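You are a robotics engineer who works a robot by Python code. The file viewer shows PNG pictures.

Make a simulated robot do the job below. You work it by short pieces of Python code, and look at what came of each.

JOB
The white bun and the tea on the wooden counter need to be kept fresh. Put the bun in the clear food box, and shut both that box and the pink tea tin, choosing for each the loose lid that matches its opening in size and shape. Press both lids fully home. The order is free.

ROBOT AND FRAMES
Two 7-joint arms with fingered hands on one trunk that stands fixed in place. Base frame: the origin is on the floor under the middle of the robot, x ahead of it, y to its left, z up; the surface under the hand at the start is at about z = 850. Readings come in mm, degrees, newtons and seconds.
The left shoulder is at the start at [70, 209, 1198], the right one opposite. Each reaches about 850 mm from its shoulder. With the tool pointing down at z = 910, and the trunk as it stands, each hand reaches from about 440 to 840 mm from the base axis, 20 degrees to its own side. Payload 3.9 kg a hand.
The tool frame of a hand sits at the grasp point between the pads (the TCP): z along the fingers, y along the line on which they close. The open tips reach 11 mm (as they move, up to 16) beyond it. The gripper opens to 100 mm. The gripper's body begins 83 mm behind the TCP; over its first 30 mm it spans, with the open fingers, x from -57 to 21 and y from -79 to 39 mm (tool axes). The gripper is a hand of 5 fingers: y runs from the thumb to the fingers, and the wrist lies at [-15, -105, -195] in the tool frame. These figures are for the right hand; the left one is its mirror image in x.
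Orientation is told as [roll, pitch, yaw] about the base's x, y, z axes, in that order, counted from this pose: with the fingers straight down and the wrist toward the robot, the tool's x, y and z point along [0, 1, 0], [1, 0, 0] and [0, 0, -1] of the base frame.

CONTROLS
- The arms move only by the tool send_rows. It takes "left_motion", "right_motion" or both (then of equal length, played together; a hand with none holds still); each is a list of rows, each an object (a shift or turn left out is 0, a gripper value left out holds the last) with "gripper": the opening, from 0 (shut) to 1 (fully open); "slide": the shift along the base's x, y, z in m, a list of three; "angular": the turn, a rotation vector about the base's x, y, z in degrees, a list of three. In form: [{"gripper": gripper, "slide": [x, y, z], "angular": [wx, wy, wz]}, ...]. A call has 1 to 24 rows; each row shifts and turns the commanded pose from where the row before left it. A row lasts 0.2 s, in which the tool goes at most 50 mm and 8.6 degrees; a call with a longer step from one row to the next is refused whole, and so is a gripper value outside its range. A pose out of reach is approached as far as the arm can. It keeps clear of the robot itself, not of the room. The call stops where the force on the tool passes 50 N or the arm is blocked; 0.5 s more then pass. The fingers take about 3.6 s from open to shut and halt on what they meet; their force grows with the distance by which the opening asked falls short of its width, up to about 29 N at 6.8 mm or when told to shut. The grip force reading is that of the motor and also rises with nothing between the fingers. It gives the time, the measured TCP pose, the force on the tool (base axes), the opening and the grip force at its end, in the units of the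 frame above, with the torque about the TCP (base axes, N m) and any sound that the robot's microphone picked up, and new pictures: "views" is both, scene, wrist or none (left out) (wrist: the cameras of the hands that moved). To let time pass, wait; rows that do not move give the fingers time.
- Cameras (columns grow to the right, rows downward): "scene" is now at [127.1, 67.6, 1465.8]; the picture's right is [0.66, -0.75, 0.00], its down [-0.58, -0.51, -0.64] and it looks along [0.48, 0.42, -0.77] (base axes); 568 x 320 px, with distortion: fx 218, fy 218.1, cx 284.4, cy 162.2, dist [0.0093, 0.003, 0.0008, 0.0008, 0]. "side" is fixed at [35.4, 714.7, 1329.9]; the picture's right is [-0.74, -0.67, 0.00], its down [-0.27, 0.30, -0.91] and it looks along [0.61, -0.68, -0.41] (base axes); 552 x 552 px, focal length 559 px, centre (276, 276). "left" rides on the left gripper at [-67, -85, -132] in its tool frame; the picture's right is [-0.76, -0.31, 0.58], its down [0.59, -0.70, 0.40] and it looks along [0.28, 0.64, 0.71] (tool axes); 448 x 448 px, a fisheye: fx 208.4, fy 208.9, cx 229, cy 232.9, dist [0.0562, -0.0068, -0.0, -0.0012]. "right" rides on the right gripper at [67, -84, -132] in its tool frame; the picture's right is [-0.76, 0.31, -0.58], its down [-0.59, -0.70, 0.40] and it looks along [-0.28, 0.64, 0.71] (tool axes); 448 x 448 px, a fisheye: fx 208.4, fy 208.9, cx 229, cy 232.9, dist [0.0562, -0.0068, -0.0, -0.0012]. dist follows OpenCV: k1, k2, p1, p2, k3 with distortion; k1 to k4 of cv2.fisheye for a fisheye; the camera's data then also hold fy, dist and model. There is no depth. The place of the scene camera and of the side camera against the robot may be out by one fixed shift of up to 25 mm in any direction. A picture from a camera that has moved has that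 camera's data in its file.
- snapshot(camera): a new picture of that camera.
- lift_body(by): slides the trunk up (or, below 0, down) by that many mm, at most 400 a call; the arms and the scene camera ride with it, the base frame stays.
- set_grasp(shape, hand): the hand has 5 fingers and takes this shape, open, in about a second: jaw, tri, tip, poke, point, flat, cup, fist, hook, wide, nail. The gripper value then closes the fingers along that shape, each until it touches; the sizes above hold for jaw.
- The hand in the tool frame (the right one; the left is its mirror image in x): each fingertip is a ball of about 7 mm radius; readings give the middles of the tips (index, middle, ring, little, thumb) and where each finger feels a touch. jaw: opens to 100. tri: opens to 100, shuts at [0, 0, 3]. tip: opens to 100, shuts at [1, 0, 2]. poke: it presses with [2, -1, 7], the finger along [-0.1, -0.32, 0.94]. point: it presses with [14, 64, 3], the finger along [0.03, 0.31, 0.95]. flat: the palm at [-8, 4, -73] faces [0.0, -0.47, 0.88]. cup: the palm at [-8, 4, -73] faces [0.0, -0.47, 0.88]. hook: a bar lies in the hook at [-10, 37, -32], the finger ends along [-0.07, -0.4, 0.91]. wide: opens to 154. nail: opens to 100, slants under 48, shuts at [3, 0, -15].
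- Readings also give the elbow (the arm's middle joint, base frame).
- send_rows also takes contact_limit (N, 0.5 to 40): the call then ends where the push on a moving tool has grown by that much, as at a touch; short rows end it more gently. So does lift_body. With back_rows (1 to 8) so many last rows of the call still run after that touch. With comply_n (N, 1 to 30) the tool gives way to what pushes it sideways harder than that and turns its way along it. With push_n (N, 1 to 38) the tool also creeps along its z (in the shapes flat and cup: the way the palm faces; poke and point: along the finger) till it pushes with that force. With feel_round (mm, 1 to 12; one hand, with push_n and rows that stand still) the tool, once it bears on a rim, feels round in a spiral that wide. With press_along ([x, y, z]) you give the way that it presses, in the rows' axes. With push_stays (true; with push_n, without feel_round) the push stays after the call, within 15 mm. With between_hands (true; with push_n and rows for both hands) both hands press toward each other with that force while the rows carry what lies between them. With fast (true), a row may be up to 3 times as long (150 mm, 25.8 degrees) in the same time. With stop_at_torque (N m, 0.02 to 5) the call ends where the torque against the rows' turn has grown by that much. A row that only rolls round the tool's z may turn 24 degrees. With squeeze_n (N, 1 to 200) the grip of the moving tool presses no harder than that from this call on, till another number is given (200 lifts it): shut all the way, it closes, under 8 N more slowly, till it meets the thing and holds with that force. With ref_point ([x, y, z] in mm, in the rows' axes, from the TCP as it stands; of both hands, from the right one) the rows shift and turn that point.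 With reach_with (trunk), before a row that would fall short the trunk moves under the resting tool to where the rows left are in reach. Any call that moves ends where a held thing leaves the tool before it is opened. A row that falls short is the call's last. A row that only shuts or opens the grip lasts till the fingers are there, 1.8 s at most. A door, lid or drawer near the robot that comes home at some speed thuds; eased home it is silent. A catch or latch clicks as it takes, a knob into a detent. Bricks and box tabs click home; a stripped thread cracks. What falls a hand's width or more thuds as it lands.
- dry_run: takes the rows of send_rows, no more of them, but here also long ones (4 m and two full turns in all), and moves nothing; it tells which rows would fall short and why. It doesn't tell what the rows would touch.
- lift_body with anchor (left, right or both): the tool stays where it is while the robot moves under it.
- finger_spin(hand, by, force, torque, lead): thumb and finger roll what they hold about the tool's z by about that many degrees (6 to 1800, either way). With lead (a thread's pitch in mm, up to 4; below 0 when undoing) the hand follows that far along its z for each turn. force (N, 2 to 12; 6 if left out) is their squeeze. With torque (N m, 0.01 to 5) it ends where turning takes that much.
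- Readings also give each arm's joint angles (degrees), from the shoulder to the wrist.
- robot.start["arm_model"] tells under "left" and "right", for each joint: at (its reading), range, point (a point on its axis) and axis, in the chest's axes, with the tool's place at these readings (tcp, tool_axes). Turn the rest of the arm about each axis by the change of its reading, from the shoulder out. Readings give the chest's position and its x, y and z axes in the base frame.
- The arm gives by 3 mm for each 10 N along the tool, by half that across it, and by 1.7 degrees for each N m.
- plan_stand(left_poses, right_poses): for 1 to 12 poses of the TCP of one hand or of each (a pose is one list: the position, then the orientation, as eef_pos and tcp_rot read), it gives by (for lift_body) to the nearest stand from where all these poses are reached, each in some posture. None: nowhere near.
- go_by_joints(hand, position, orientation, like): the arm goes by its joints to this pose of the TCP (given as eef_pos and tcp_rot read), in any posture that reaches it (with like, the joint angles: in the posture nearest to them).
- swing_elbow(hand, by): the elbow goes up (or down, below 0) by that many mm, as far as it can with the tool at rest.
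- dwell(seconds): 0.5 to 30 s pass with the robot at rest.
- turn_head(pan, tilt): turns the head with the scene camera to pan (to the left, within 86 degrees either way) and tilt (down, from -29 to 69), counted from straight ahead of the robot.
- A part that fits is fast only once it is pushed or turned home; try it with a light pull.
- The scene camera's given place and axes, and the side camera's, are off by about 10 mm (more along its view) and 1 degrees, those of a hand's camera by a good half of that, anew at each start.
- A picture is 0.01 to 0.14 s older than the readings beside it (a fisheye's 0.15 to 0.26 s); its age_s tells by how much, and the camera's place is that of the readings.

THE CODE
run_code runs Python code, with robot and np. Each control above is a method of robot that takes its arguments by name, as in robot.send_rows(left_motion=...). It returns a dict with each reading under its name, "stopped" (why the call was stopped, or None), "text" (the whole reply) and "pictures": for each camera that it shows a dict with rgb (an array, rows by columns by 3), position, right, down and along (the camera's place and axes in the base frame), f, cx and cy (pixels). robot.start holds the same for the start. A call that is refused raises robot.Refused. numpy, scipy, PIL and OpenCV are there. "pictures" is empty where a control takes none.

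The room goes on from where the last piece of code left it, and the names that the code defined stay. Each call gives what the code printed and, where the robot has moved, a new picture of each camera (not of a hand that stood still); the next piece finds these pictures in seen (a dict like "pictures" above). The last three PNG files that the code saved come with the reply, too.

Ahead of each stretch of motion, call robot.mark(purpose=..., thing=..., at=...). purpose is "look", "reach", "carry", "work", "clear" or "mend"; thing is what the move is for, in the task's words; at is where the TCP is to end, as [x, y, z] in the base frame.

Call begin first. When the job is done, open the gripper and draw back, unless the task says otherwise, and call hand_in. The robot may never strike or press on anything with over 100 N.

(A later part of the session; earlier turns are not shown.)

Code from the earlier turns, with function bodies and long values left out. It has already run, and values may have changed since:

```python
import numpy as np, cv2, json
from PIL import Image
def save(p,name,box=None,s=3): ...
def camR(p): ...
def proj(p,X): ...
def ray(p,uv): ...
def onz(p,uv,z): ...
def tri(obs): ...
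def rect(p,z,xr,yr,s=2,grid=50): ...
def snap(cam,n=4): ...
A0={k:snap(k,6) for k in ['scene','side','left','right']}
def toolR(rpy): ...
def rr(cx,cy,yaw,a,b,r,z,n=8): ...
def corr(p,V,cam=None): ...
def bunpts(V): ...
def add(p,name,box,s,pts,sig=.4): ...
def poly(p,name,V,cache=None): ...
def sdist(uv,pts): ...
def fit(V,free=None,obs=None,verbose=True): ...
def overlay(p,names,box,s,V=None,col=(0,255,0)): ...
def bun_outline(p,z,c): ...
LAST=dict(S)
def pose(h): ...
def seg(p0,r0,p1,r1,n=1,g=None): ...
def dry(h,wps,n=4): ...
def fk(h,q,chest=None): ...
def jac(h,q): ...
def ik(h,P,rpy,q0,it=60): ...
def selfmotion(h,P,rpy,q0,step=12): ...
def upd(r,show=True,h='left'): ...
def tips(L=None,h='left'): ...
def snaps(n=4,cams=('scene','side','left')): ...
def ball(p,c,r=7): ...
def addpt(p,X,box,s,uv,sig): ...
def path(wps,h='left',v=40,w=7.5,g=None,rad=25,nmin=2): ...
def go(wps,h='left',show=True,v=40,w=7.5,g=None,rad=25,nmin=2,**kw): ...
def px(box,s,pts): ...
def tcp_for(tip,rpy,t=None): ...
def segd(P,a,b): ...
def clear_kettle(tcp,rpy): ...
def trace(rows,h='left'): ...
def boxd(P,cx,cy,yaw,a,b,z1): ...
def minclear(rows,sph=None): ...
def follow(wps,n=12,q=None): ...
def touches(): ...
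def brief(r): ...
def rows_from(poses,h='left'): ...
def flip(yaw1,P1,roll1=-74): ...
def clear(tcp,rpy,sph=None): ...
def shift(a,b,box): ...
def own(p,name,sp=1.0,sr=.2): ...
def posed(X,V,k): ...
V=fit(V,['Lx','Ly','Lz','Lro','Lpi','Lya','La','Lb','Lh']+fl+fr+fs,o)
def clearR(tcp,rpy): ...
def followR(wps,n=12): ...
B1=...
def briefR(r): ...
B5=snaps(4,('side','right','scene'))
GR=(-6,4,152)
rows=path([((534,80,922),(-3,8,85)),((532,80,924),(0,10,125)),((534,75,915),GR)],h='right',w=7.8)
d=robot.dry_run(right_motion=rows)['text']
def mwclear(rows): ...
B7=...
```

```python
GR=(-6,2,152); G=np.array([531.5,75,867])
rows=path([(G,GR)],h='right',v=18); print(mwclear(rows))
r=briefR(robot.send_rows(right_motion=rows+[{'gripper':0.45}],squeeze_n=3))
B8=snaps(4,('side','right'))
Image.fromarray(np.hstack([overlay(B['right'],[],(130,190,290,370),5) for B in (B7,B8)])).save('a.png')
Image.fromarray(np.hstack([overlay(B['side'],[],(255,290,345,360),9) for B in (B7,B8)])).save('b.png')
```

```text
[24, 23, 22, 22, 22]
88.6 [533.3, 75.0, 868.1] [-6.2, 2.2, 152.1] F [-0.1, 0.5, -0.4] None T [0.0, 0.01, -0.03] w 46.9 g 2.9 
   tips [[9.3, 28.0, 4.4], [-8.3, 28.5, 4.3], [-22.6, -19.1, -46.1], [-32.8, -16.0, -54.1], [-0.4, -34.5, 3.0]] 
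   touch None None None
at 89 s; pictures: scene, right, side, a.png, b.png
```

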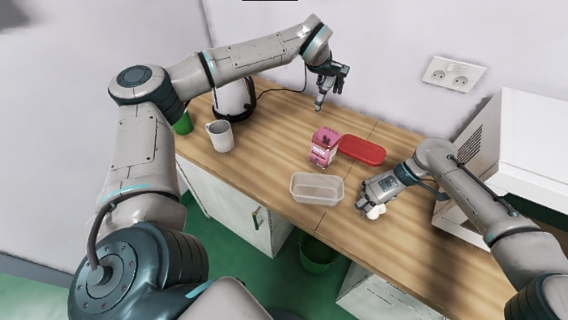

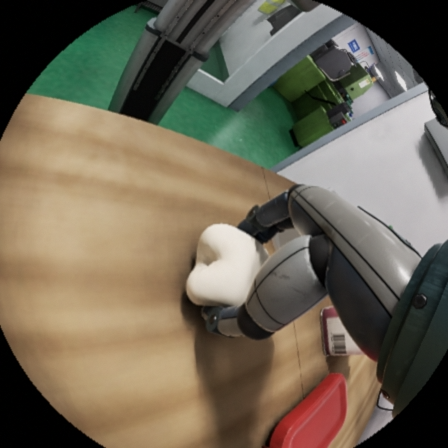

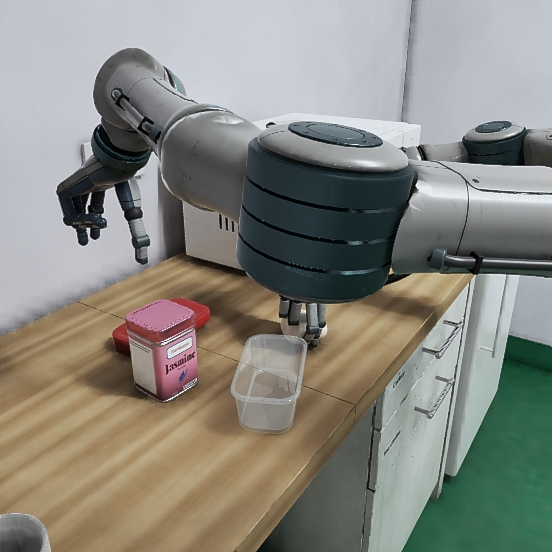

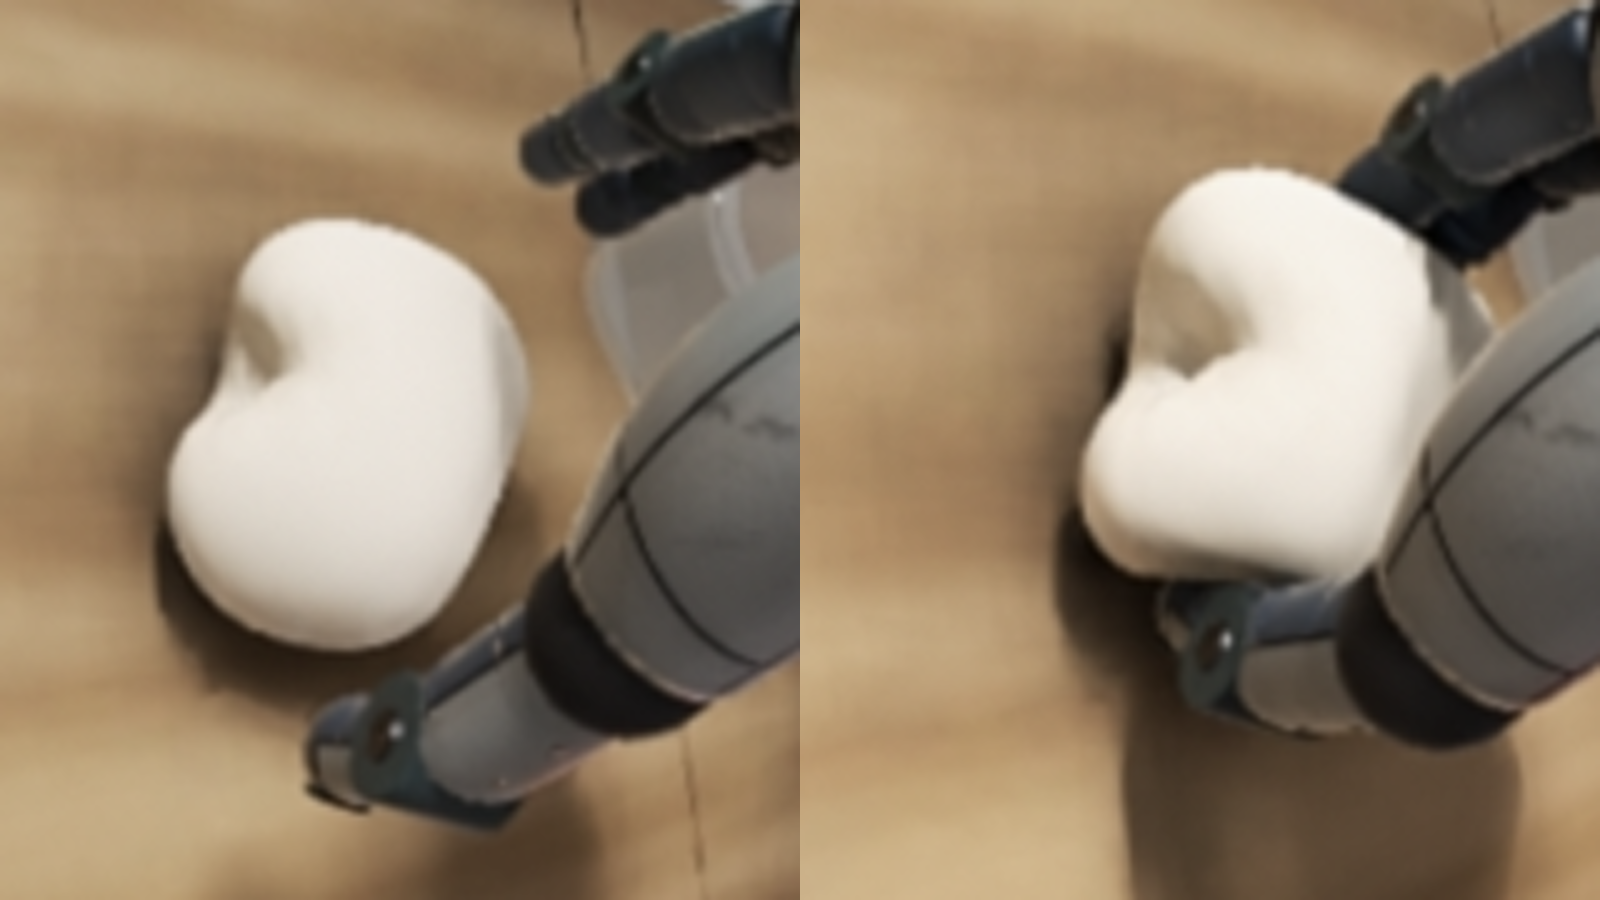

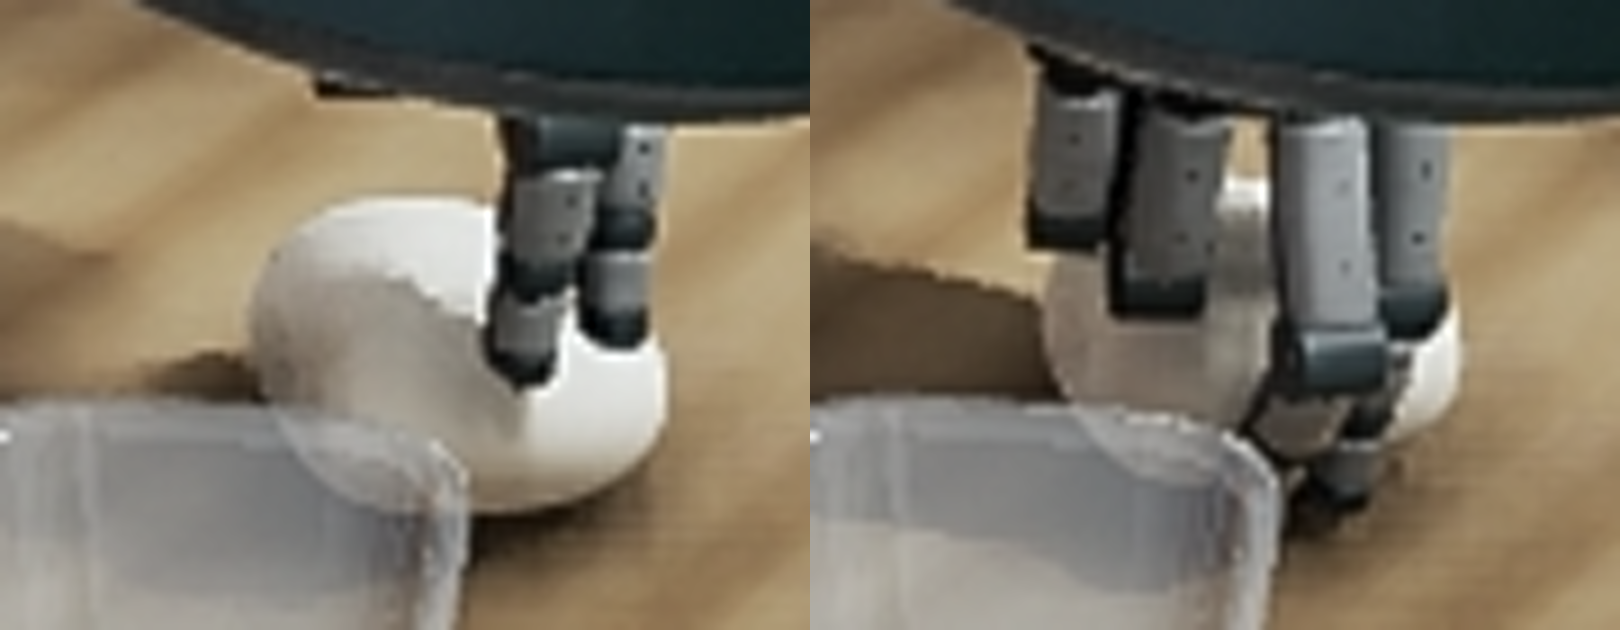

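```python
robot.mark(purpose='carry',thing='white bun',at=[465,227,873])
r=briefR(robot.send_rows(right_motion=[{'slide':[0,0,0.005]},{'slide':[0,0.001,0.010]},{'slide':[0,0.002,0.010]},{'slide':[0,0.001,0.005]}]))
B9=snaps(4,('side','right','scene'))
Image.fromarray(np.hstack([overlay(B['right'],[],(130,190,290,370),5) for B in (B8,B9)])).save('a.png')
Image.fromarray(np.hstack([overlay(B['side'],[],(255,290,345,360),9) for B in (B8,B9)])).save('b.png')
```

```text
89.9 [532.3, 79.2, 897.0] [-6.2, 2.2, 152.1] F [0.1, 0.0, -0.4] None T [-0.02, 0.0, 0.03] w 38.0 g 0.4 
   tips [[9.2, 23.8, 4.3], [-7.6, 23.4, 3.9], [-24.7, -16.7, -42.6], [-33.3, -15.9, -50.6], [-0.4, -34.2, 2.7]] 
   touch None None None
at 90 s; pictures: scene, right, side, a.png, b.png
```

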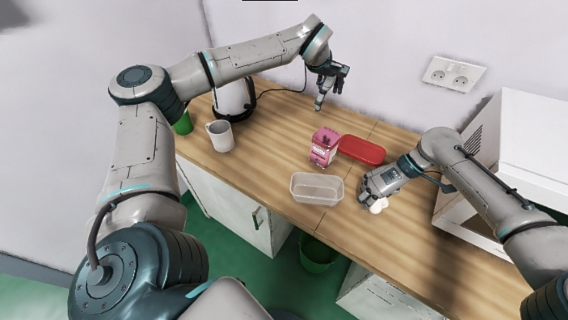

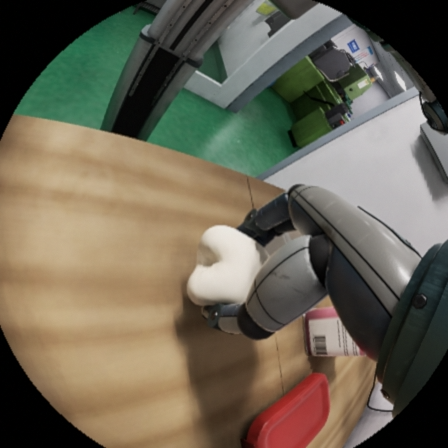

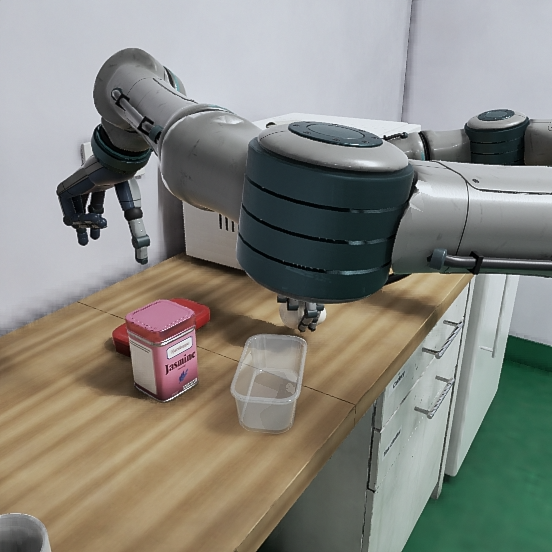

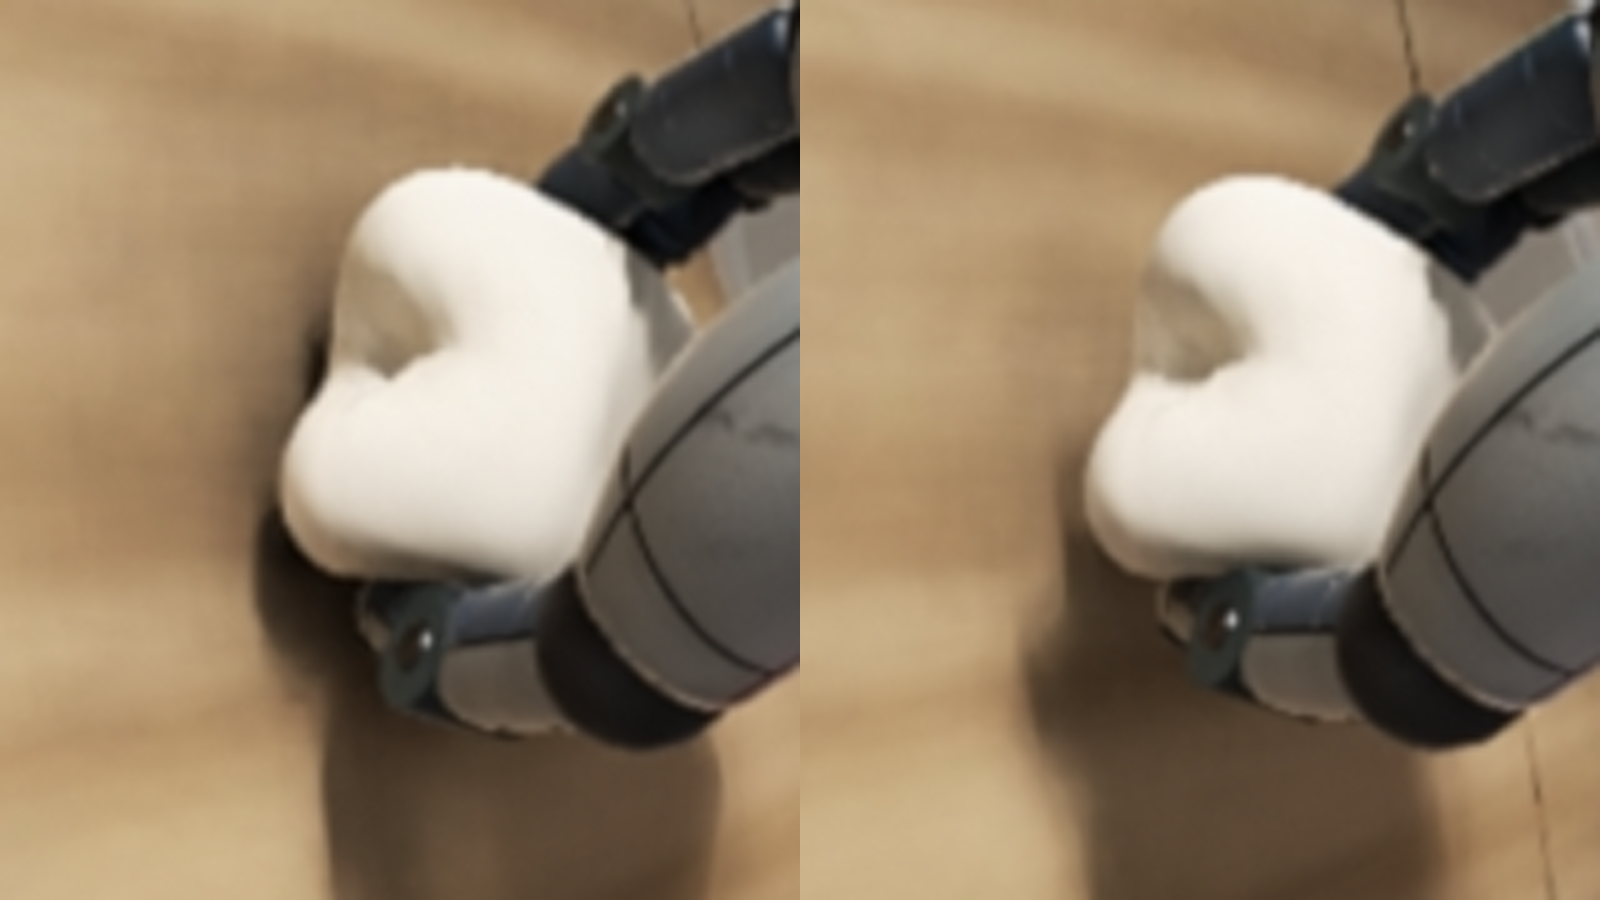

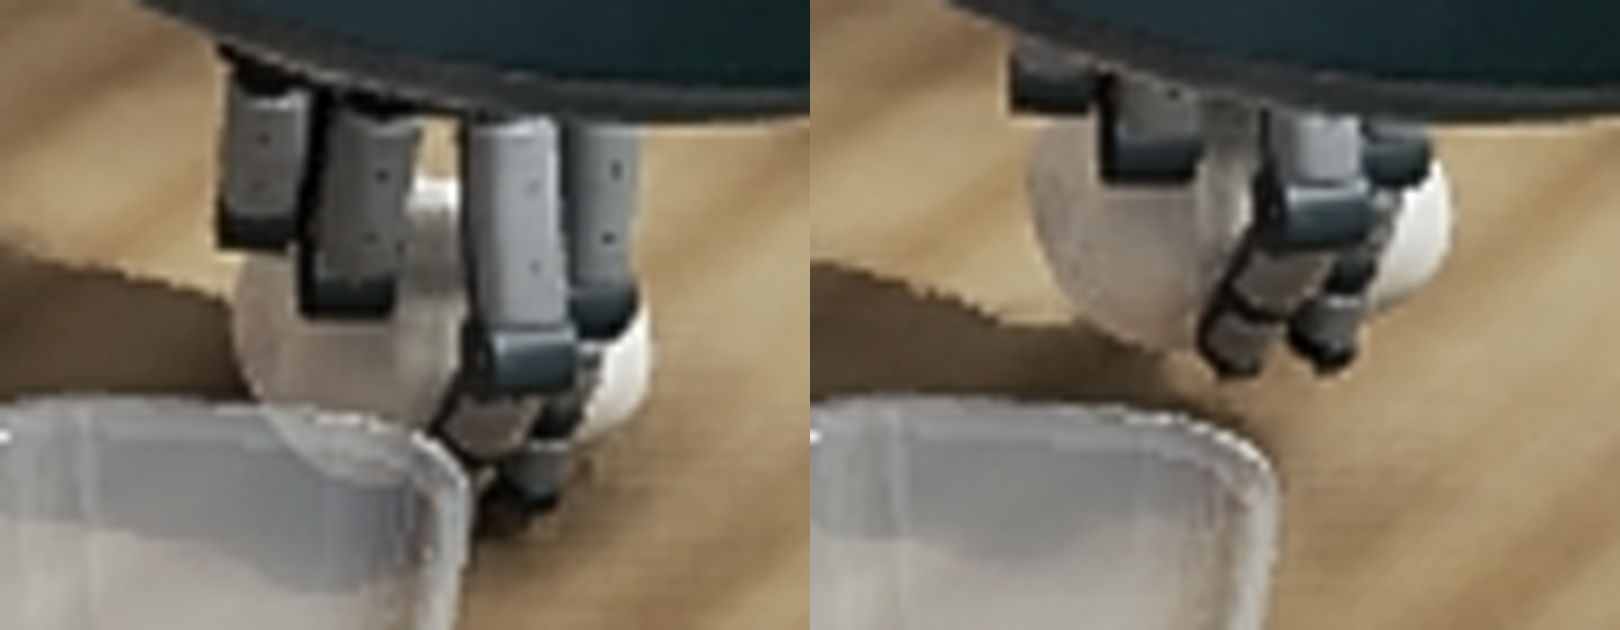

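```python
BR=(-12,1,124.4)
rows=path([((526,98,942),(-7,2,148)),((465,227,942),BR),((465,227,928),BR)],h='right',v=24,w=5,rad=12)
print(len(rows),mwclear(rows)); d=robot.dry_run(right_motion=rows)['text']; print(d)
if d.startswith('every'):
    r=briefR(robot.send_rows(right_motion=rows))
    B10=snaps(4,('side','right','scene','left'))
    Image.fromarray(overlay(B10['right'],['b_rim'],(110,160,330,400),5)).save('a.png')
    Image.fromarray(overlay(B10['side'],['b_rim',np.array([[V['bx'],V['by'],z] for z in(851,980)])],(210,295,330,440),8)).save('b.png')
    Image.fromarray(overlay(B10['left'],['b_rim'],(340,290,448,440),6)).save('c.png')
```

```text
10 [26, 30, 40, 56, 72, 89, 105, 122, 130, 129]
every row is in reach
right fingertips at the last pose, as now bent (base frame): [[446.0, 242.0, 922.0], [460.0, 251.0, 926.0], [487.0, 221.0, 975.0], [493.0, 226.0, 985.0], [486.0, 199.0, 926.0]]
92.3 [464.9, 227.4, 926.8] [-11.7, 0.4, 124.1] F [2.0, 1.3, -1.0] None T [0.0, 0.01, 0.02] w 39.7 g 0.9 
   tips [[9.1, 22.0, 4.4], [-8.0, 23.3, 4.4], [-23.9, -17.8, -41.9], [-33.7, -17.2, -50.0], [-0.4, -34.2, 2.7]] 
   touch None None None
at 92 s; pictures: scene, right, side, a.png, b.png, c.png
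```

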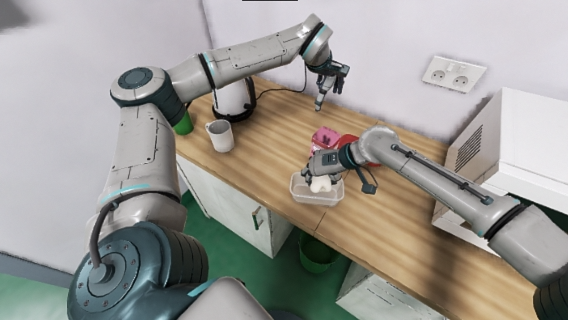

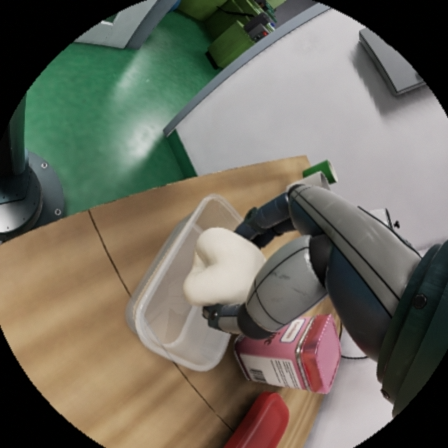

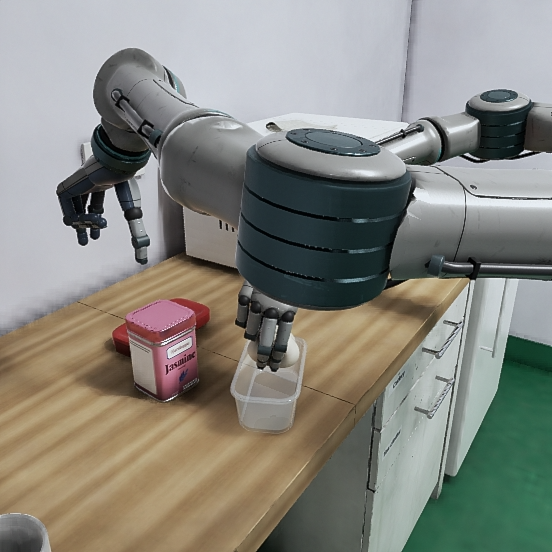

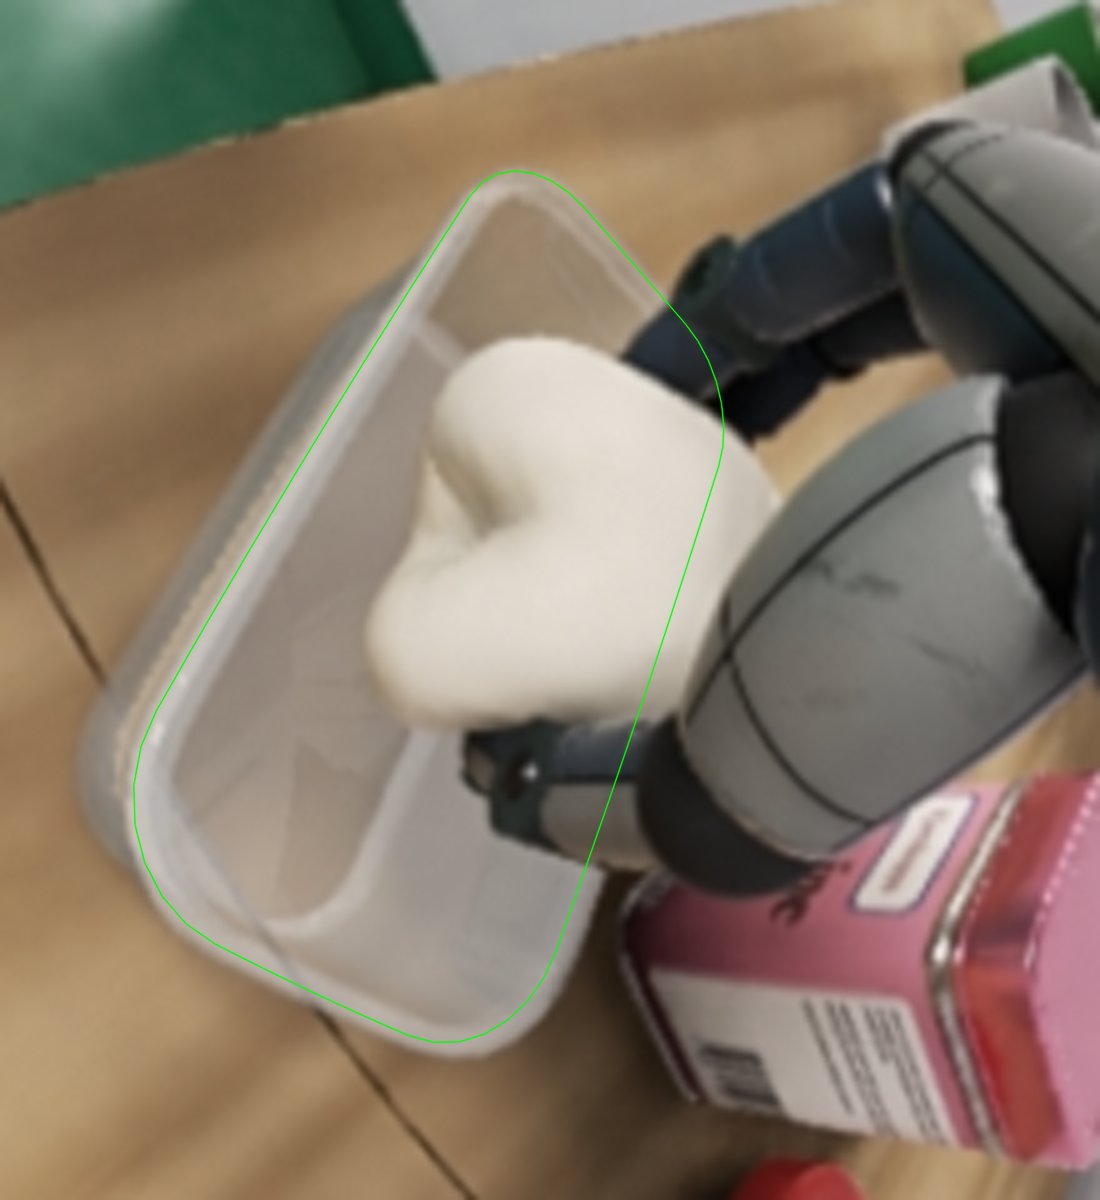

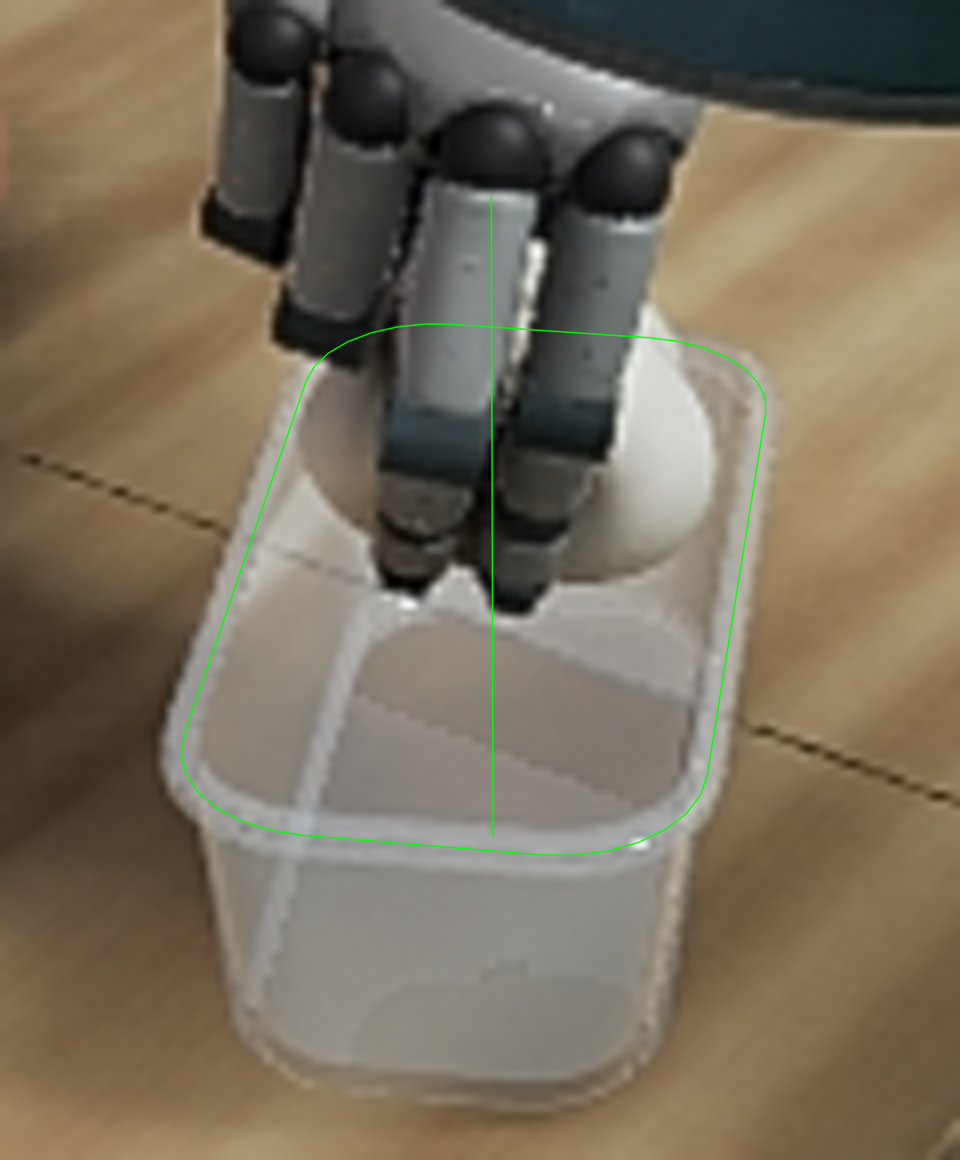

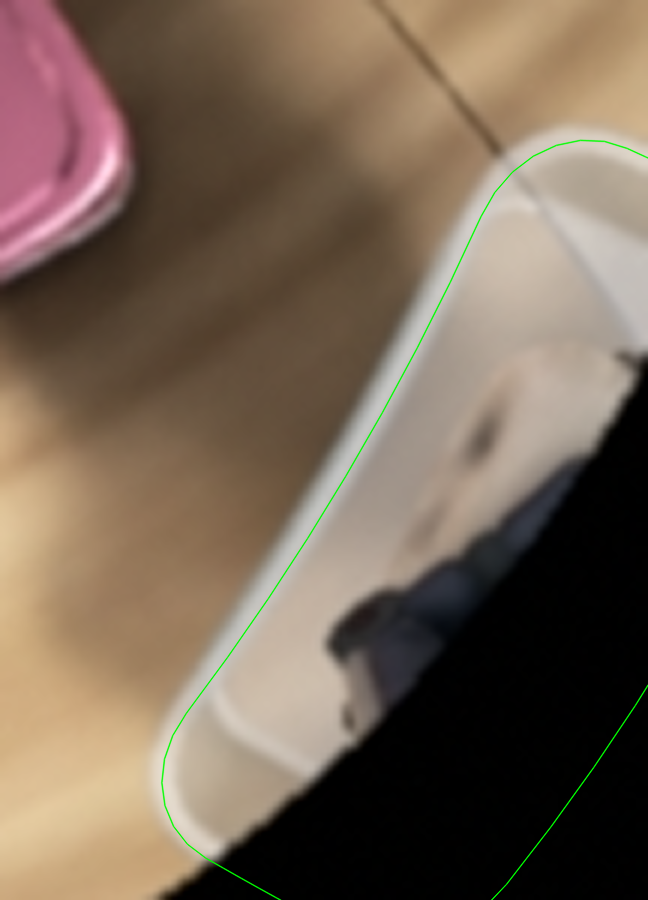

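```python
BR=(-19,1,124.4)
r=briefR(robot.send_rows(right_motion=path([((467,229,908),(-15,1,124.4)),((467,229,873),BR)],h='right',v=14,rad=8),contact_limit=3.5))
B11=snaps(4,('side','right'))
Image.fromarray(overlay(B11['right'],['b_rim'],(110,140,330,400),4)).save('a.png')
Image.fromarray(overlay(B11['side'],['b_rim'],(210,295,330,440),8)).save('b.png')
```

```text
95.0 [467.0, 228.0, 875.0] [-19.0, 0.9, 124.4] F [0.2, 0.1, -1.0] None T [-0.01, 0.01, 0.01] w 39.7 g 0.9 
   tips [[9.1, 22.0, 4.4], [-8.0, 23.3, 4.4], [-23.9, -17.8, -41.9], [-33.7, -17.2, -50.0], [-0.4, -34.2, 2.7]] 
   touch None None None
at 95 s; pictures: scene, right, side, a.png, b.png
```

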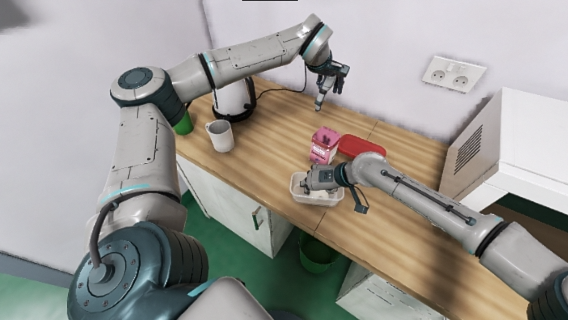

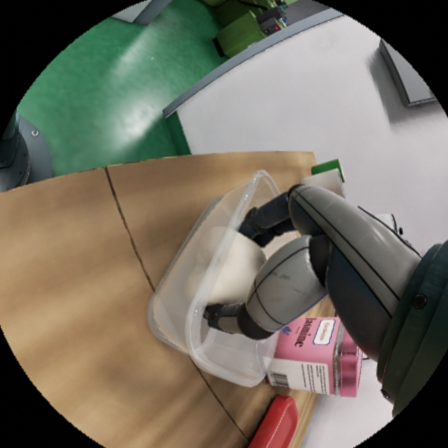

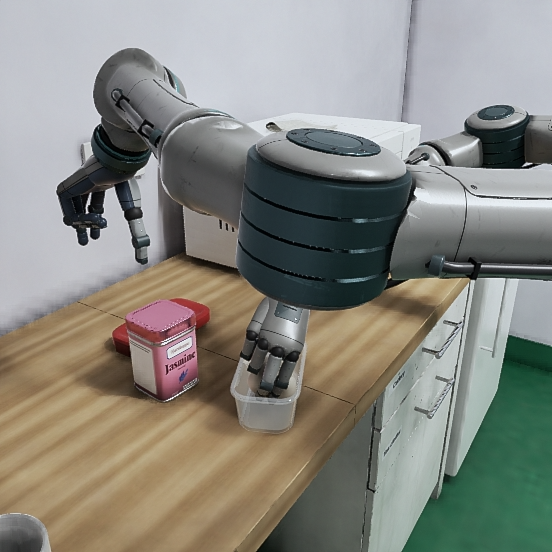

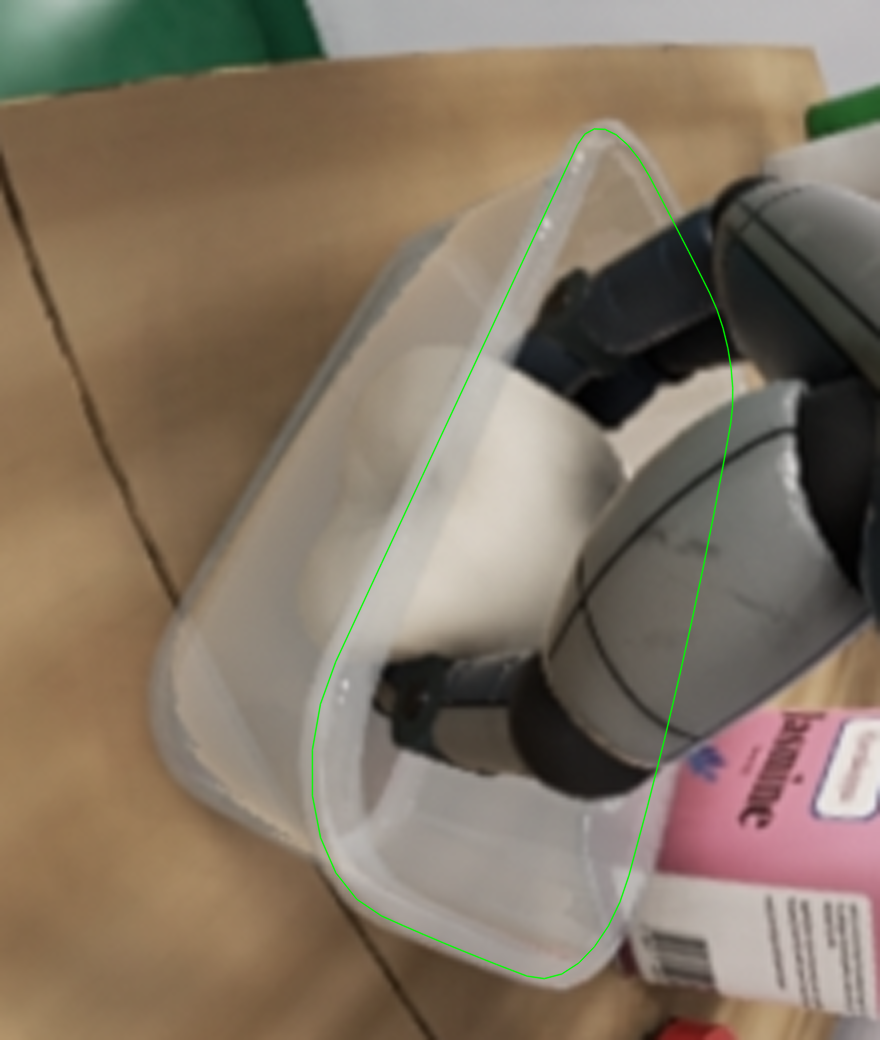

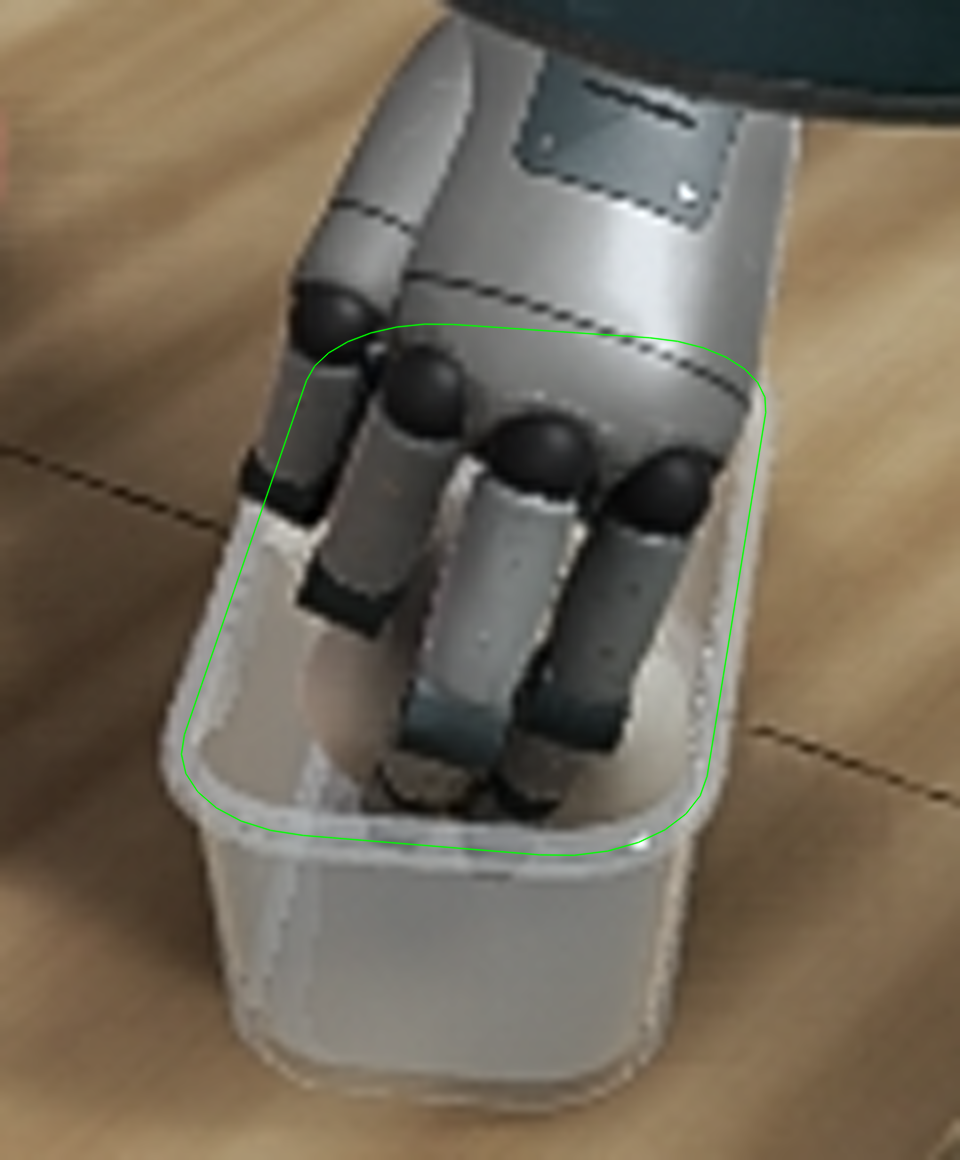

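```python
robot.mark(purpose='clear',thing='white bun',at=[440,-90,1000])
r=briefR(robot.send_rows(right_motion=[{'slide':[-0.0005,-0.0003,-0.002],'gripper':0.5},{'gripper':0.92}]))
B12=snaps(3,('side','right'))
Image.fromarray(overlay(B12['right'],['b_rim'],(110,140,330,400),4)).save('a.png')
rows=path([((466,227,955),(-14,0,124.4)),((455,120,990),(-6,0,100)),((440,-90,1000),(0,0,60))],h='right',v=36,rad=18)
print(len(rows),mwclear(rows)); print(robot.dry_run(right_motion=rows)['text'])
```

```text
96.1 [467.7, 229.4, 872.3] [-19.0, 0.9, 124.4] F [0.3, -1.0, 0.3] None T [0.01, -0.02, 0.02] w 93.5 g 0.0 
   tips [[8.6, 52.9, 1.1], [-9.3, 52.9, 3.5], [-23.7, -16.0, -40.8], [-32.7, -15.6, -48.3], [-0.1, -53.4, 3.2]] 
   touch None None None
13 [131, 128, 126, 122, 119, 117, 111, 111, 119, 134, 150, 162, 168]
every row is in reach
right fingertips at the last pose, as now bent (base frame): [[458.0, -41.0, 999.0], [474.0, -50.0, 996.0], [452.0, -118.0, 1041.0], [460.0, -121.0, 1049.0], [413.0, -138.0, 997.0]]
at 96 s; pictures: scene, right, side, a.png
```

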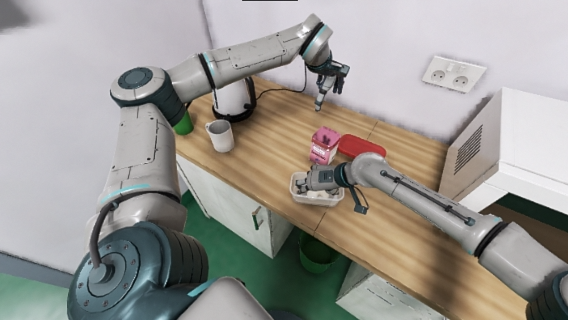

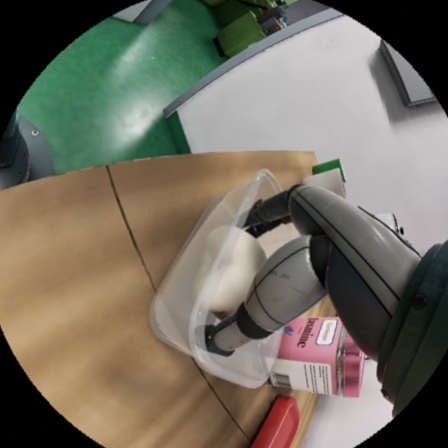

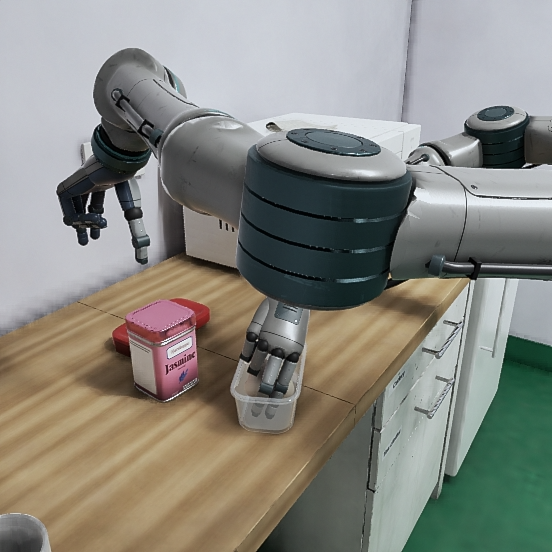

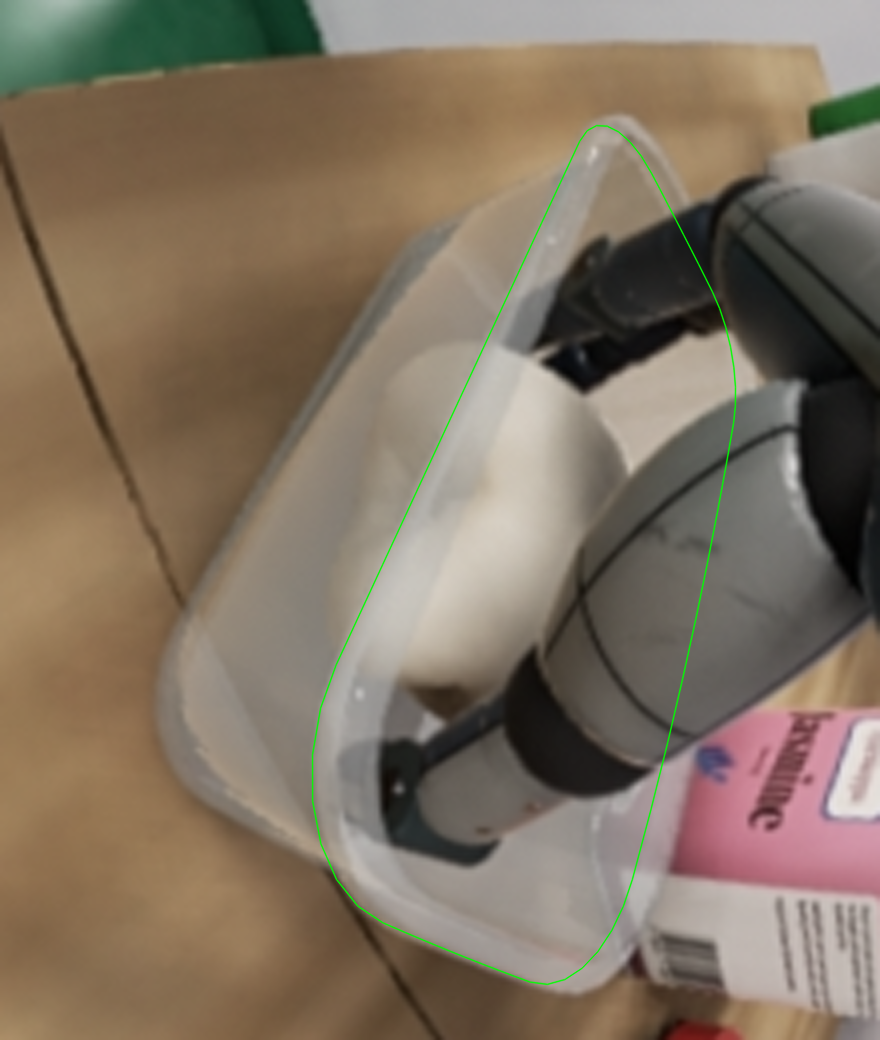

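```python
r=upd(robot.set_grasp(shape='wide',hand='left'),False)
ll=path([((705,250,1030),(0,0,7)),((727,209,935),(0,0,9.2))],h='left',v=30,g=0.82)
print(len(ll),minclear(ll))
ll=[{}]*(len(rows)-len(ll))+ll
d=robot.dry_run(left_motion=ll,right_motion=rows)['text']; print(d)
if d.startswith('every'):
    robot.mark(purpose='reach',thing='red box lid',at=[727,209,870])
    r=upd(robot.send_rows(left_motion=ll,right_motion=rows),False); print(r['text'])
    C1=snaps(5,('scene','side','left','right')); T=tips()
    p=C1['left']; Image.fromarray(overlay(p,['H_red']+[ball(p,T[i]) for i in range(5)],(150,170,380,400),5)).save('a.png')
    Image.fromarray(overlay(C1['side'],['b_rim'],(210,315,330,440),8)).save('b.png')
```

```text
9 {'handle': 275, 'kettle': 304, 'mug': 313, 'tin': 45, 'box': 119, 'top': 92}
every row is in reach
left fingertips at the last pose, as now bent (base frame): [[808.0, 216.0, 953.0], [805.0, 232.0, 949.0], [798.0, 247.0, 948.0], [786.0, 267.0, 967.0], [644.0, 197.0, 947.0]]
right fingertips at the last pose, as now bent (base frame): [[457.0, -42.0, 999.0], [474.0, -50.0, 996.0], [452.0, -118.0, 1041.0], [460.0, -121.0, 1049.0], [413.0, -138.0, 997.0]]
time: 100.1
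left_eef_pos: [726.7, 209.7, 935.1]
left_tcp_rot: [0.3, -0.3, 8.9]
left_contact_force: [-0.1, -0.9, 0.6]
left_ft_torque: [0.0, 0.04, 0.01]
left_grip_width: 124.5
left_grip_force: 0.0
left_shape: wide
left_fingertips: [[-6.0, 68.7, -7.7], [10.6, 71.3, -3.9], [27.5, 70.7, -8.6], [43.7, 64.3, -29.9], [-0.1, -71.2, -4.2]]
left_joint angles: [89.6, 35.7, 78.5, 67.3, 48.1, 61.9, -144.2]
left_elbow: [319.9, 354.6, 1190.6]
right_eef_pos: [439.2, -92.3, 998.5]
right_tcp_rot: [-0.3, 0.0, 60.0]
right_contact_force: [0.8, 0.5, -0.6]
right_ft_torque: [0.01, 0.01, 0.01]
right_grip_width: 93.0
right_grip_force: 0.0
right_shape: tri
right_fingertips: [[9.0, 51.5, 0.7], [-9.3, 52.9, 3.5], [-23.7, -16.0, -40.8], [-32.7, -15.6, -48.3], [-0.1, -53.4, 3.2]]
right_joint angles: [141.0, 54.4, 34.3, 128.2, -61.1, -33.6, 1.9]
right_elbow: [203.9, -428.9, 1323.2]
left joints allow a turn about the tool's z of: [20.0, -60.0]
right joints allow a turn about the tool's z of: [10.0, -260.0]
trunk travel left (down, up): [-840.0, 0.0]
chest position: [-0.4, 0.1, 1198.1]
chest axes: [[1.0, 0.0001, 0.0001], [-0.0001, 1.0, -0.0003], [-0.0001, 0.0003, 1.0]]
head pan, tilt: [41.2, 50.2]
at 100 s; pictures: scene, right, left, side, a.png, b.png
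```

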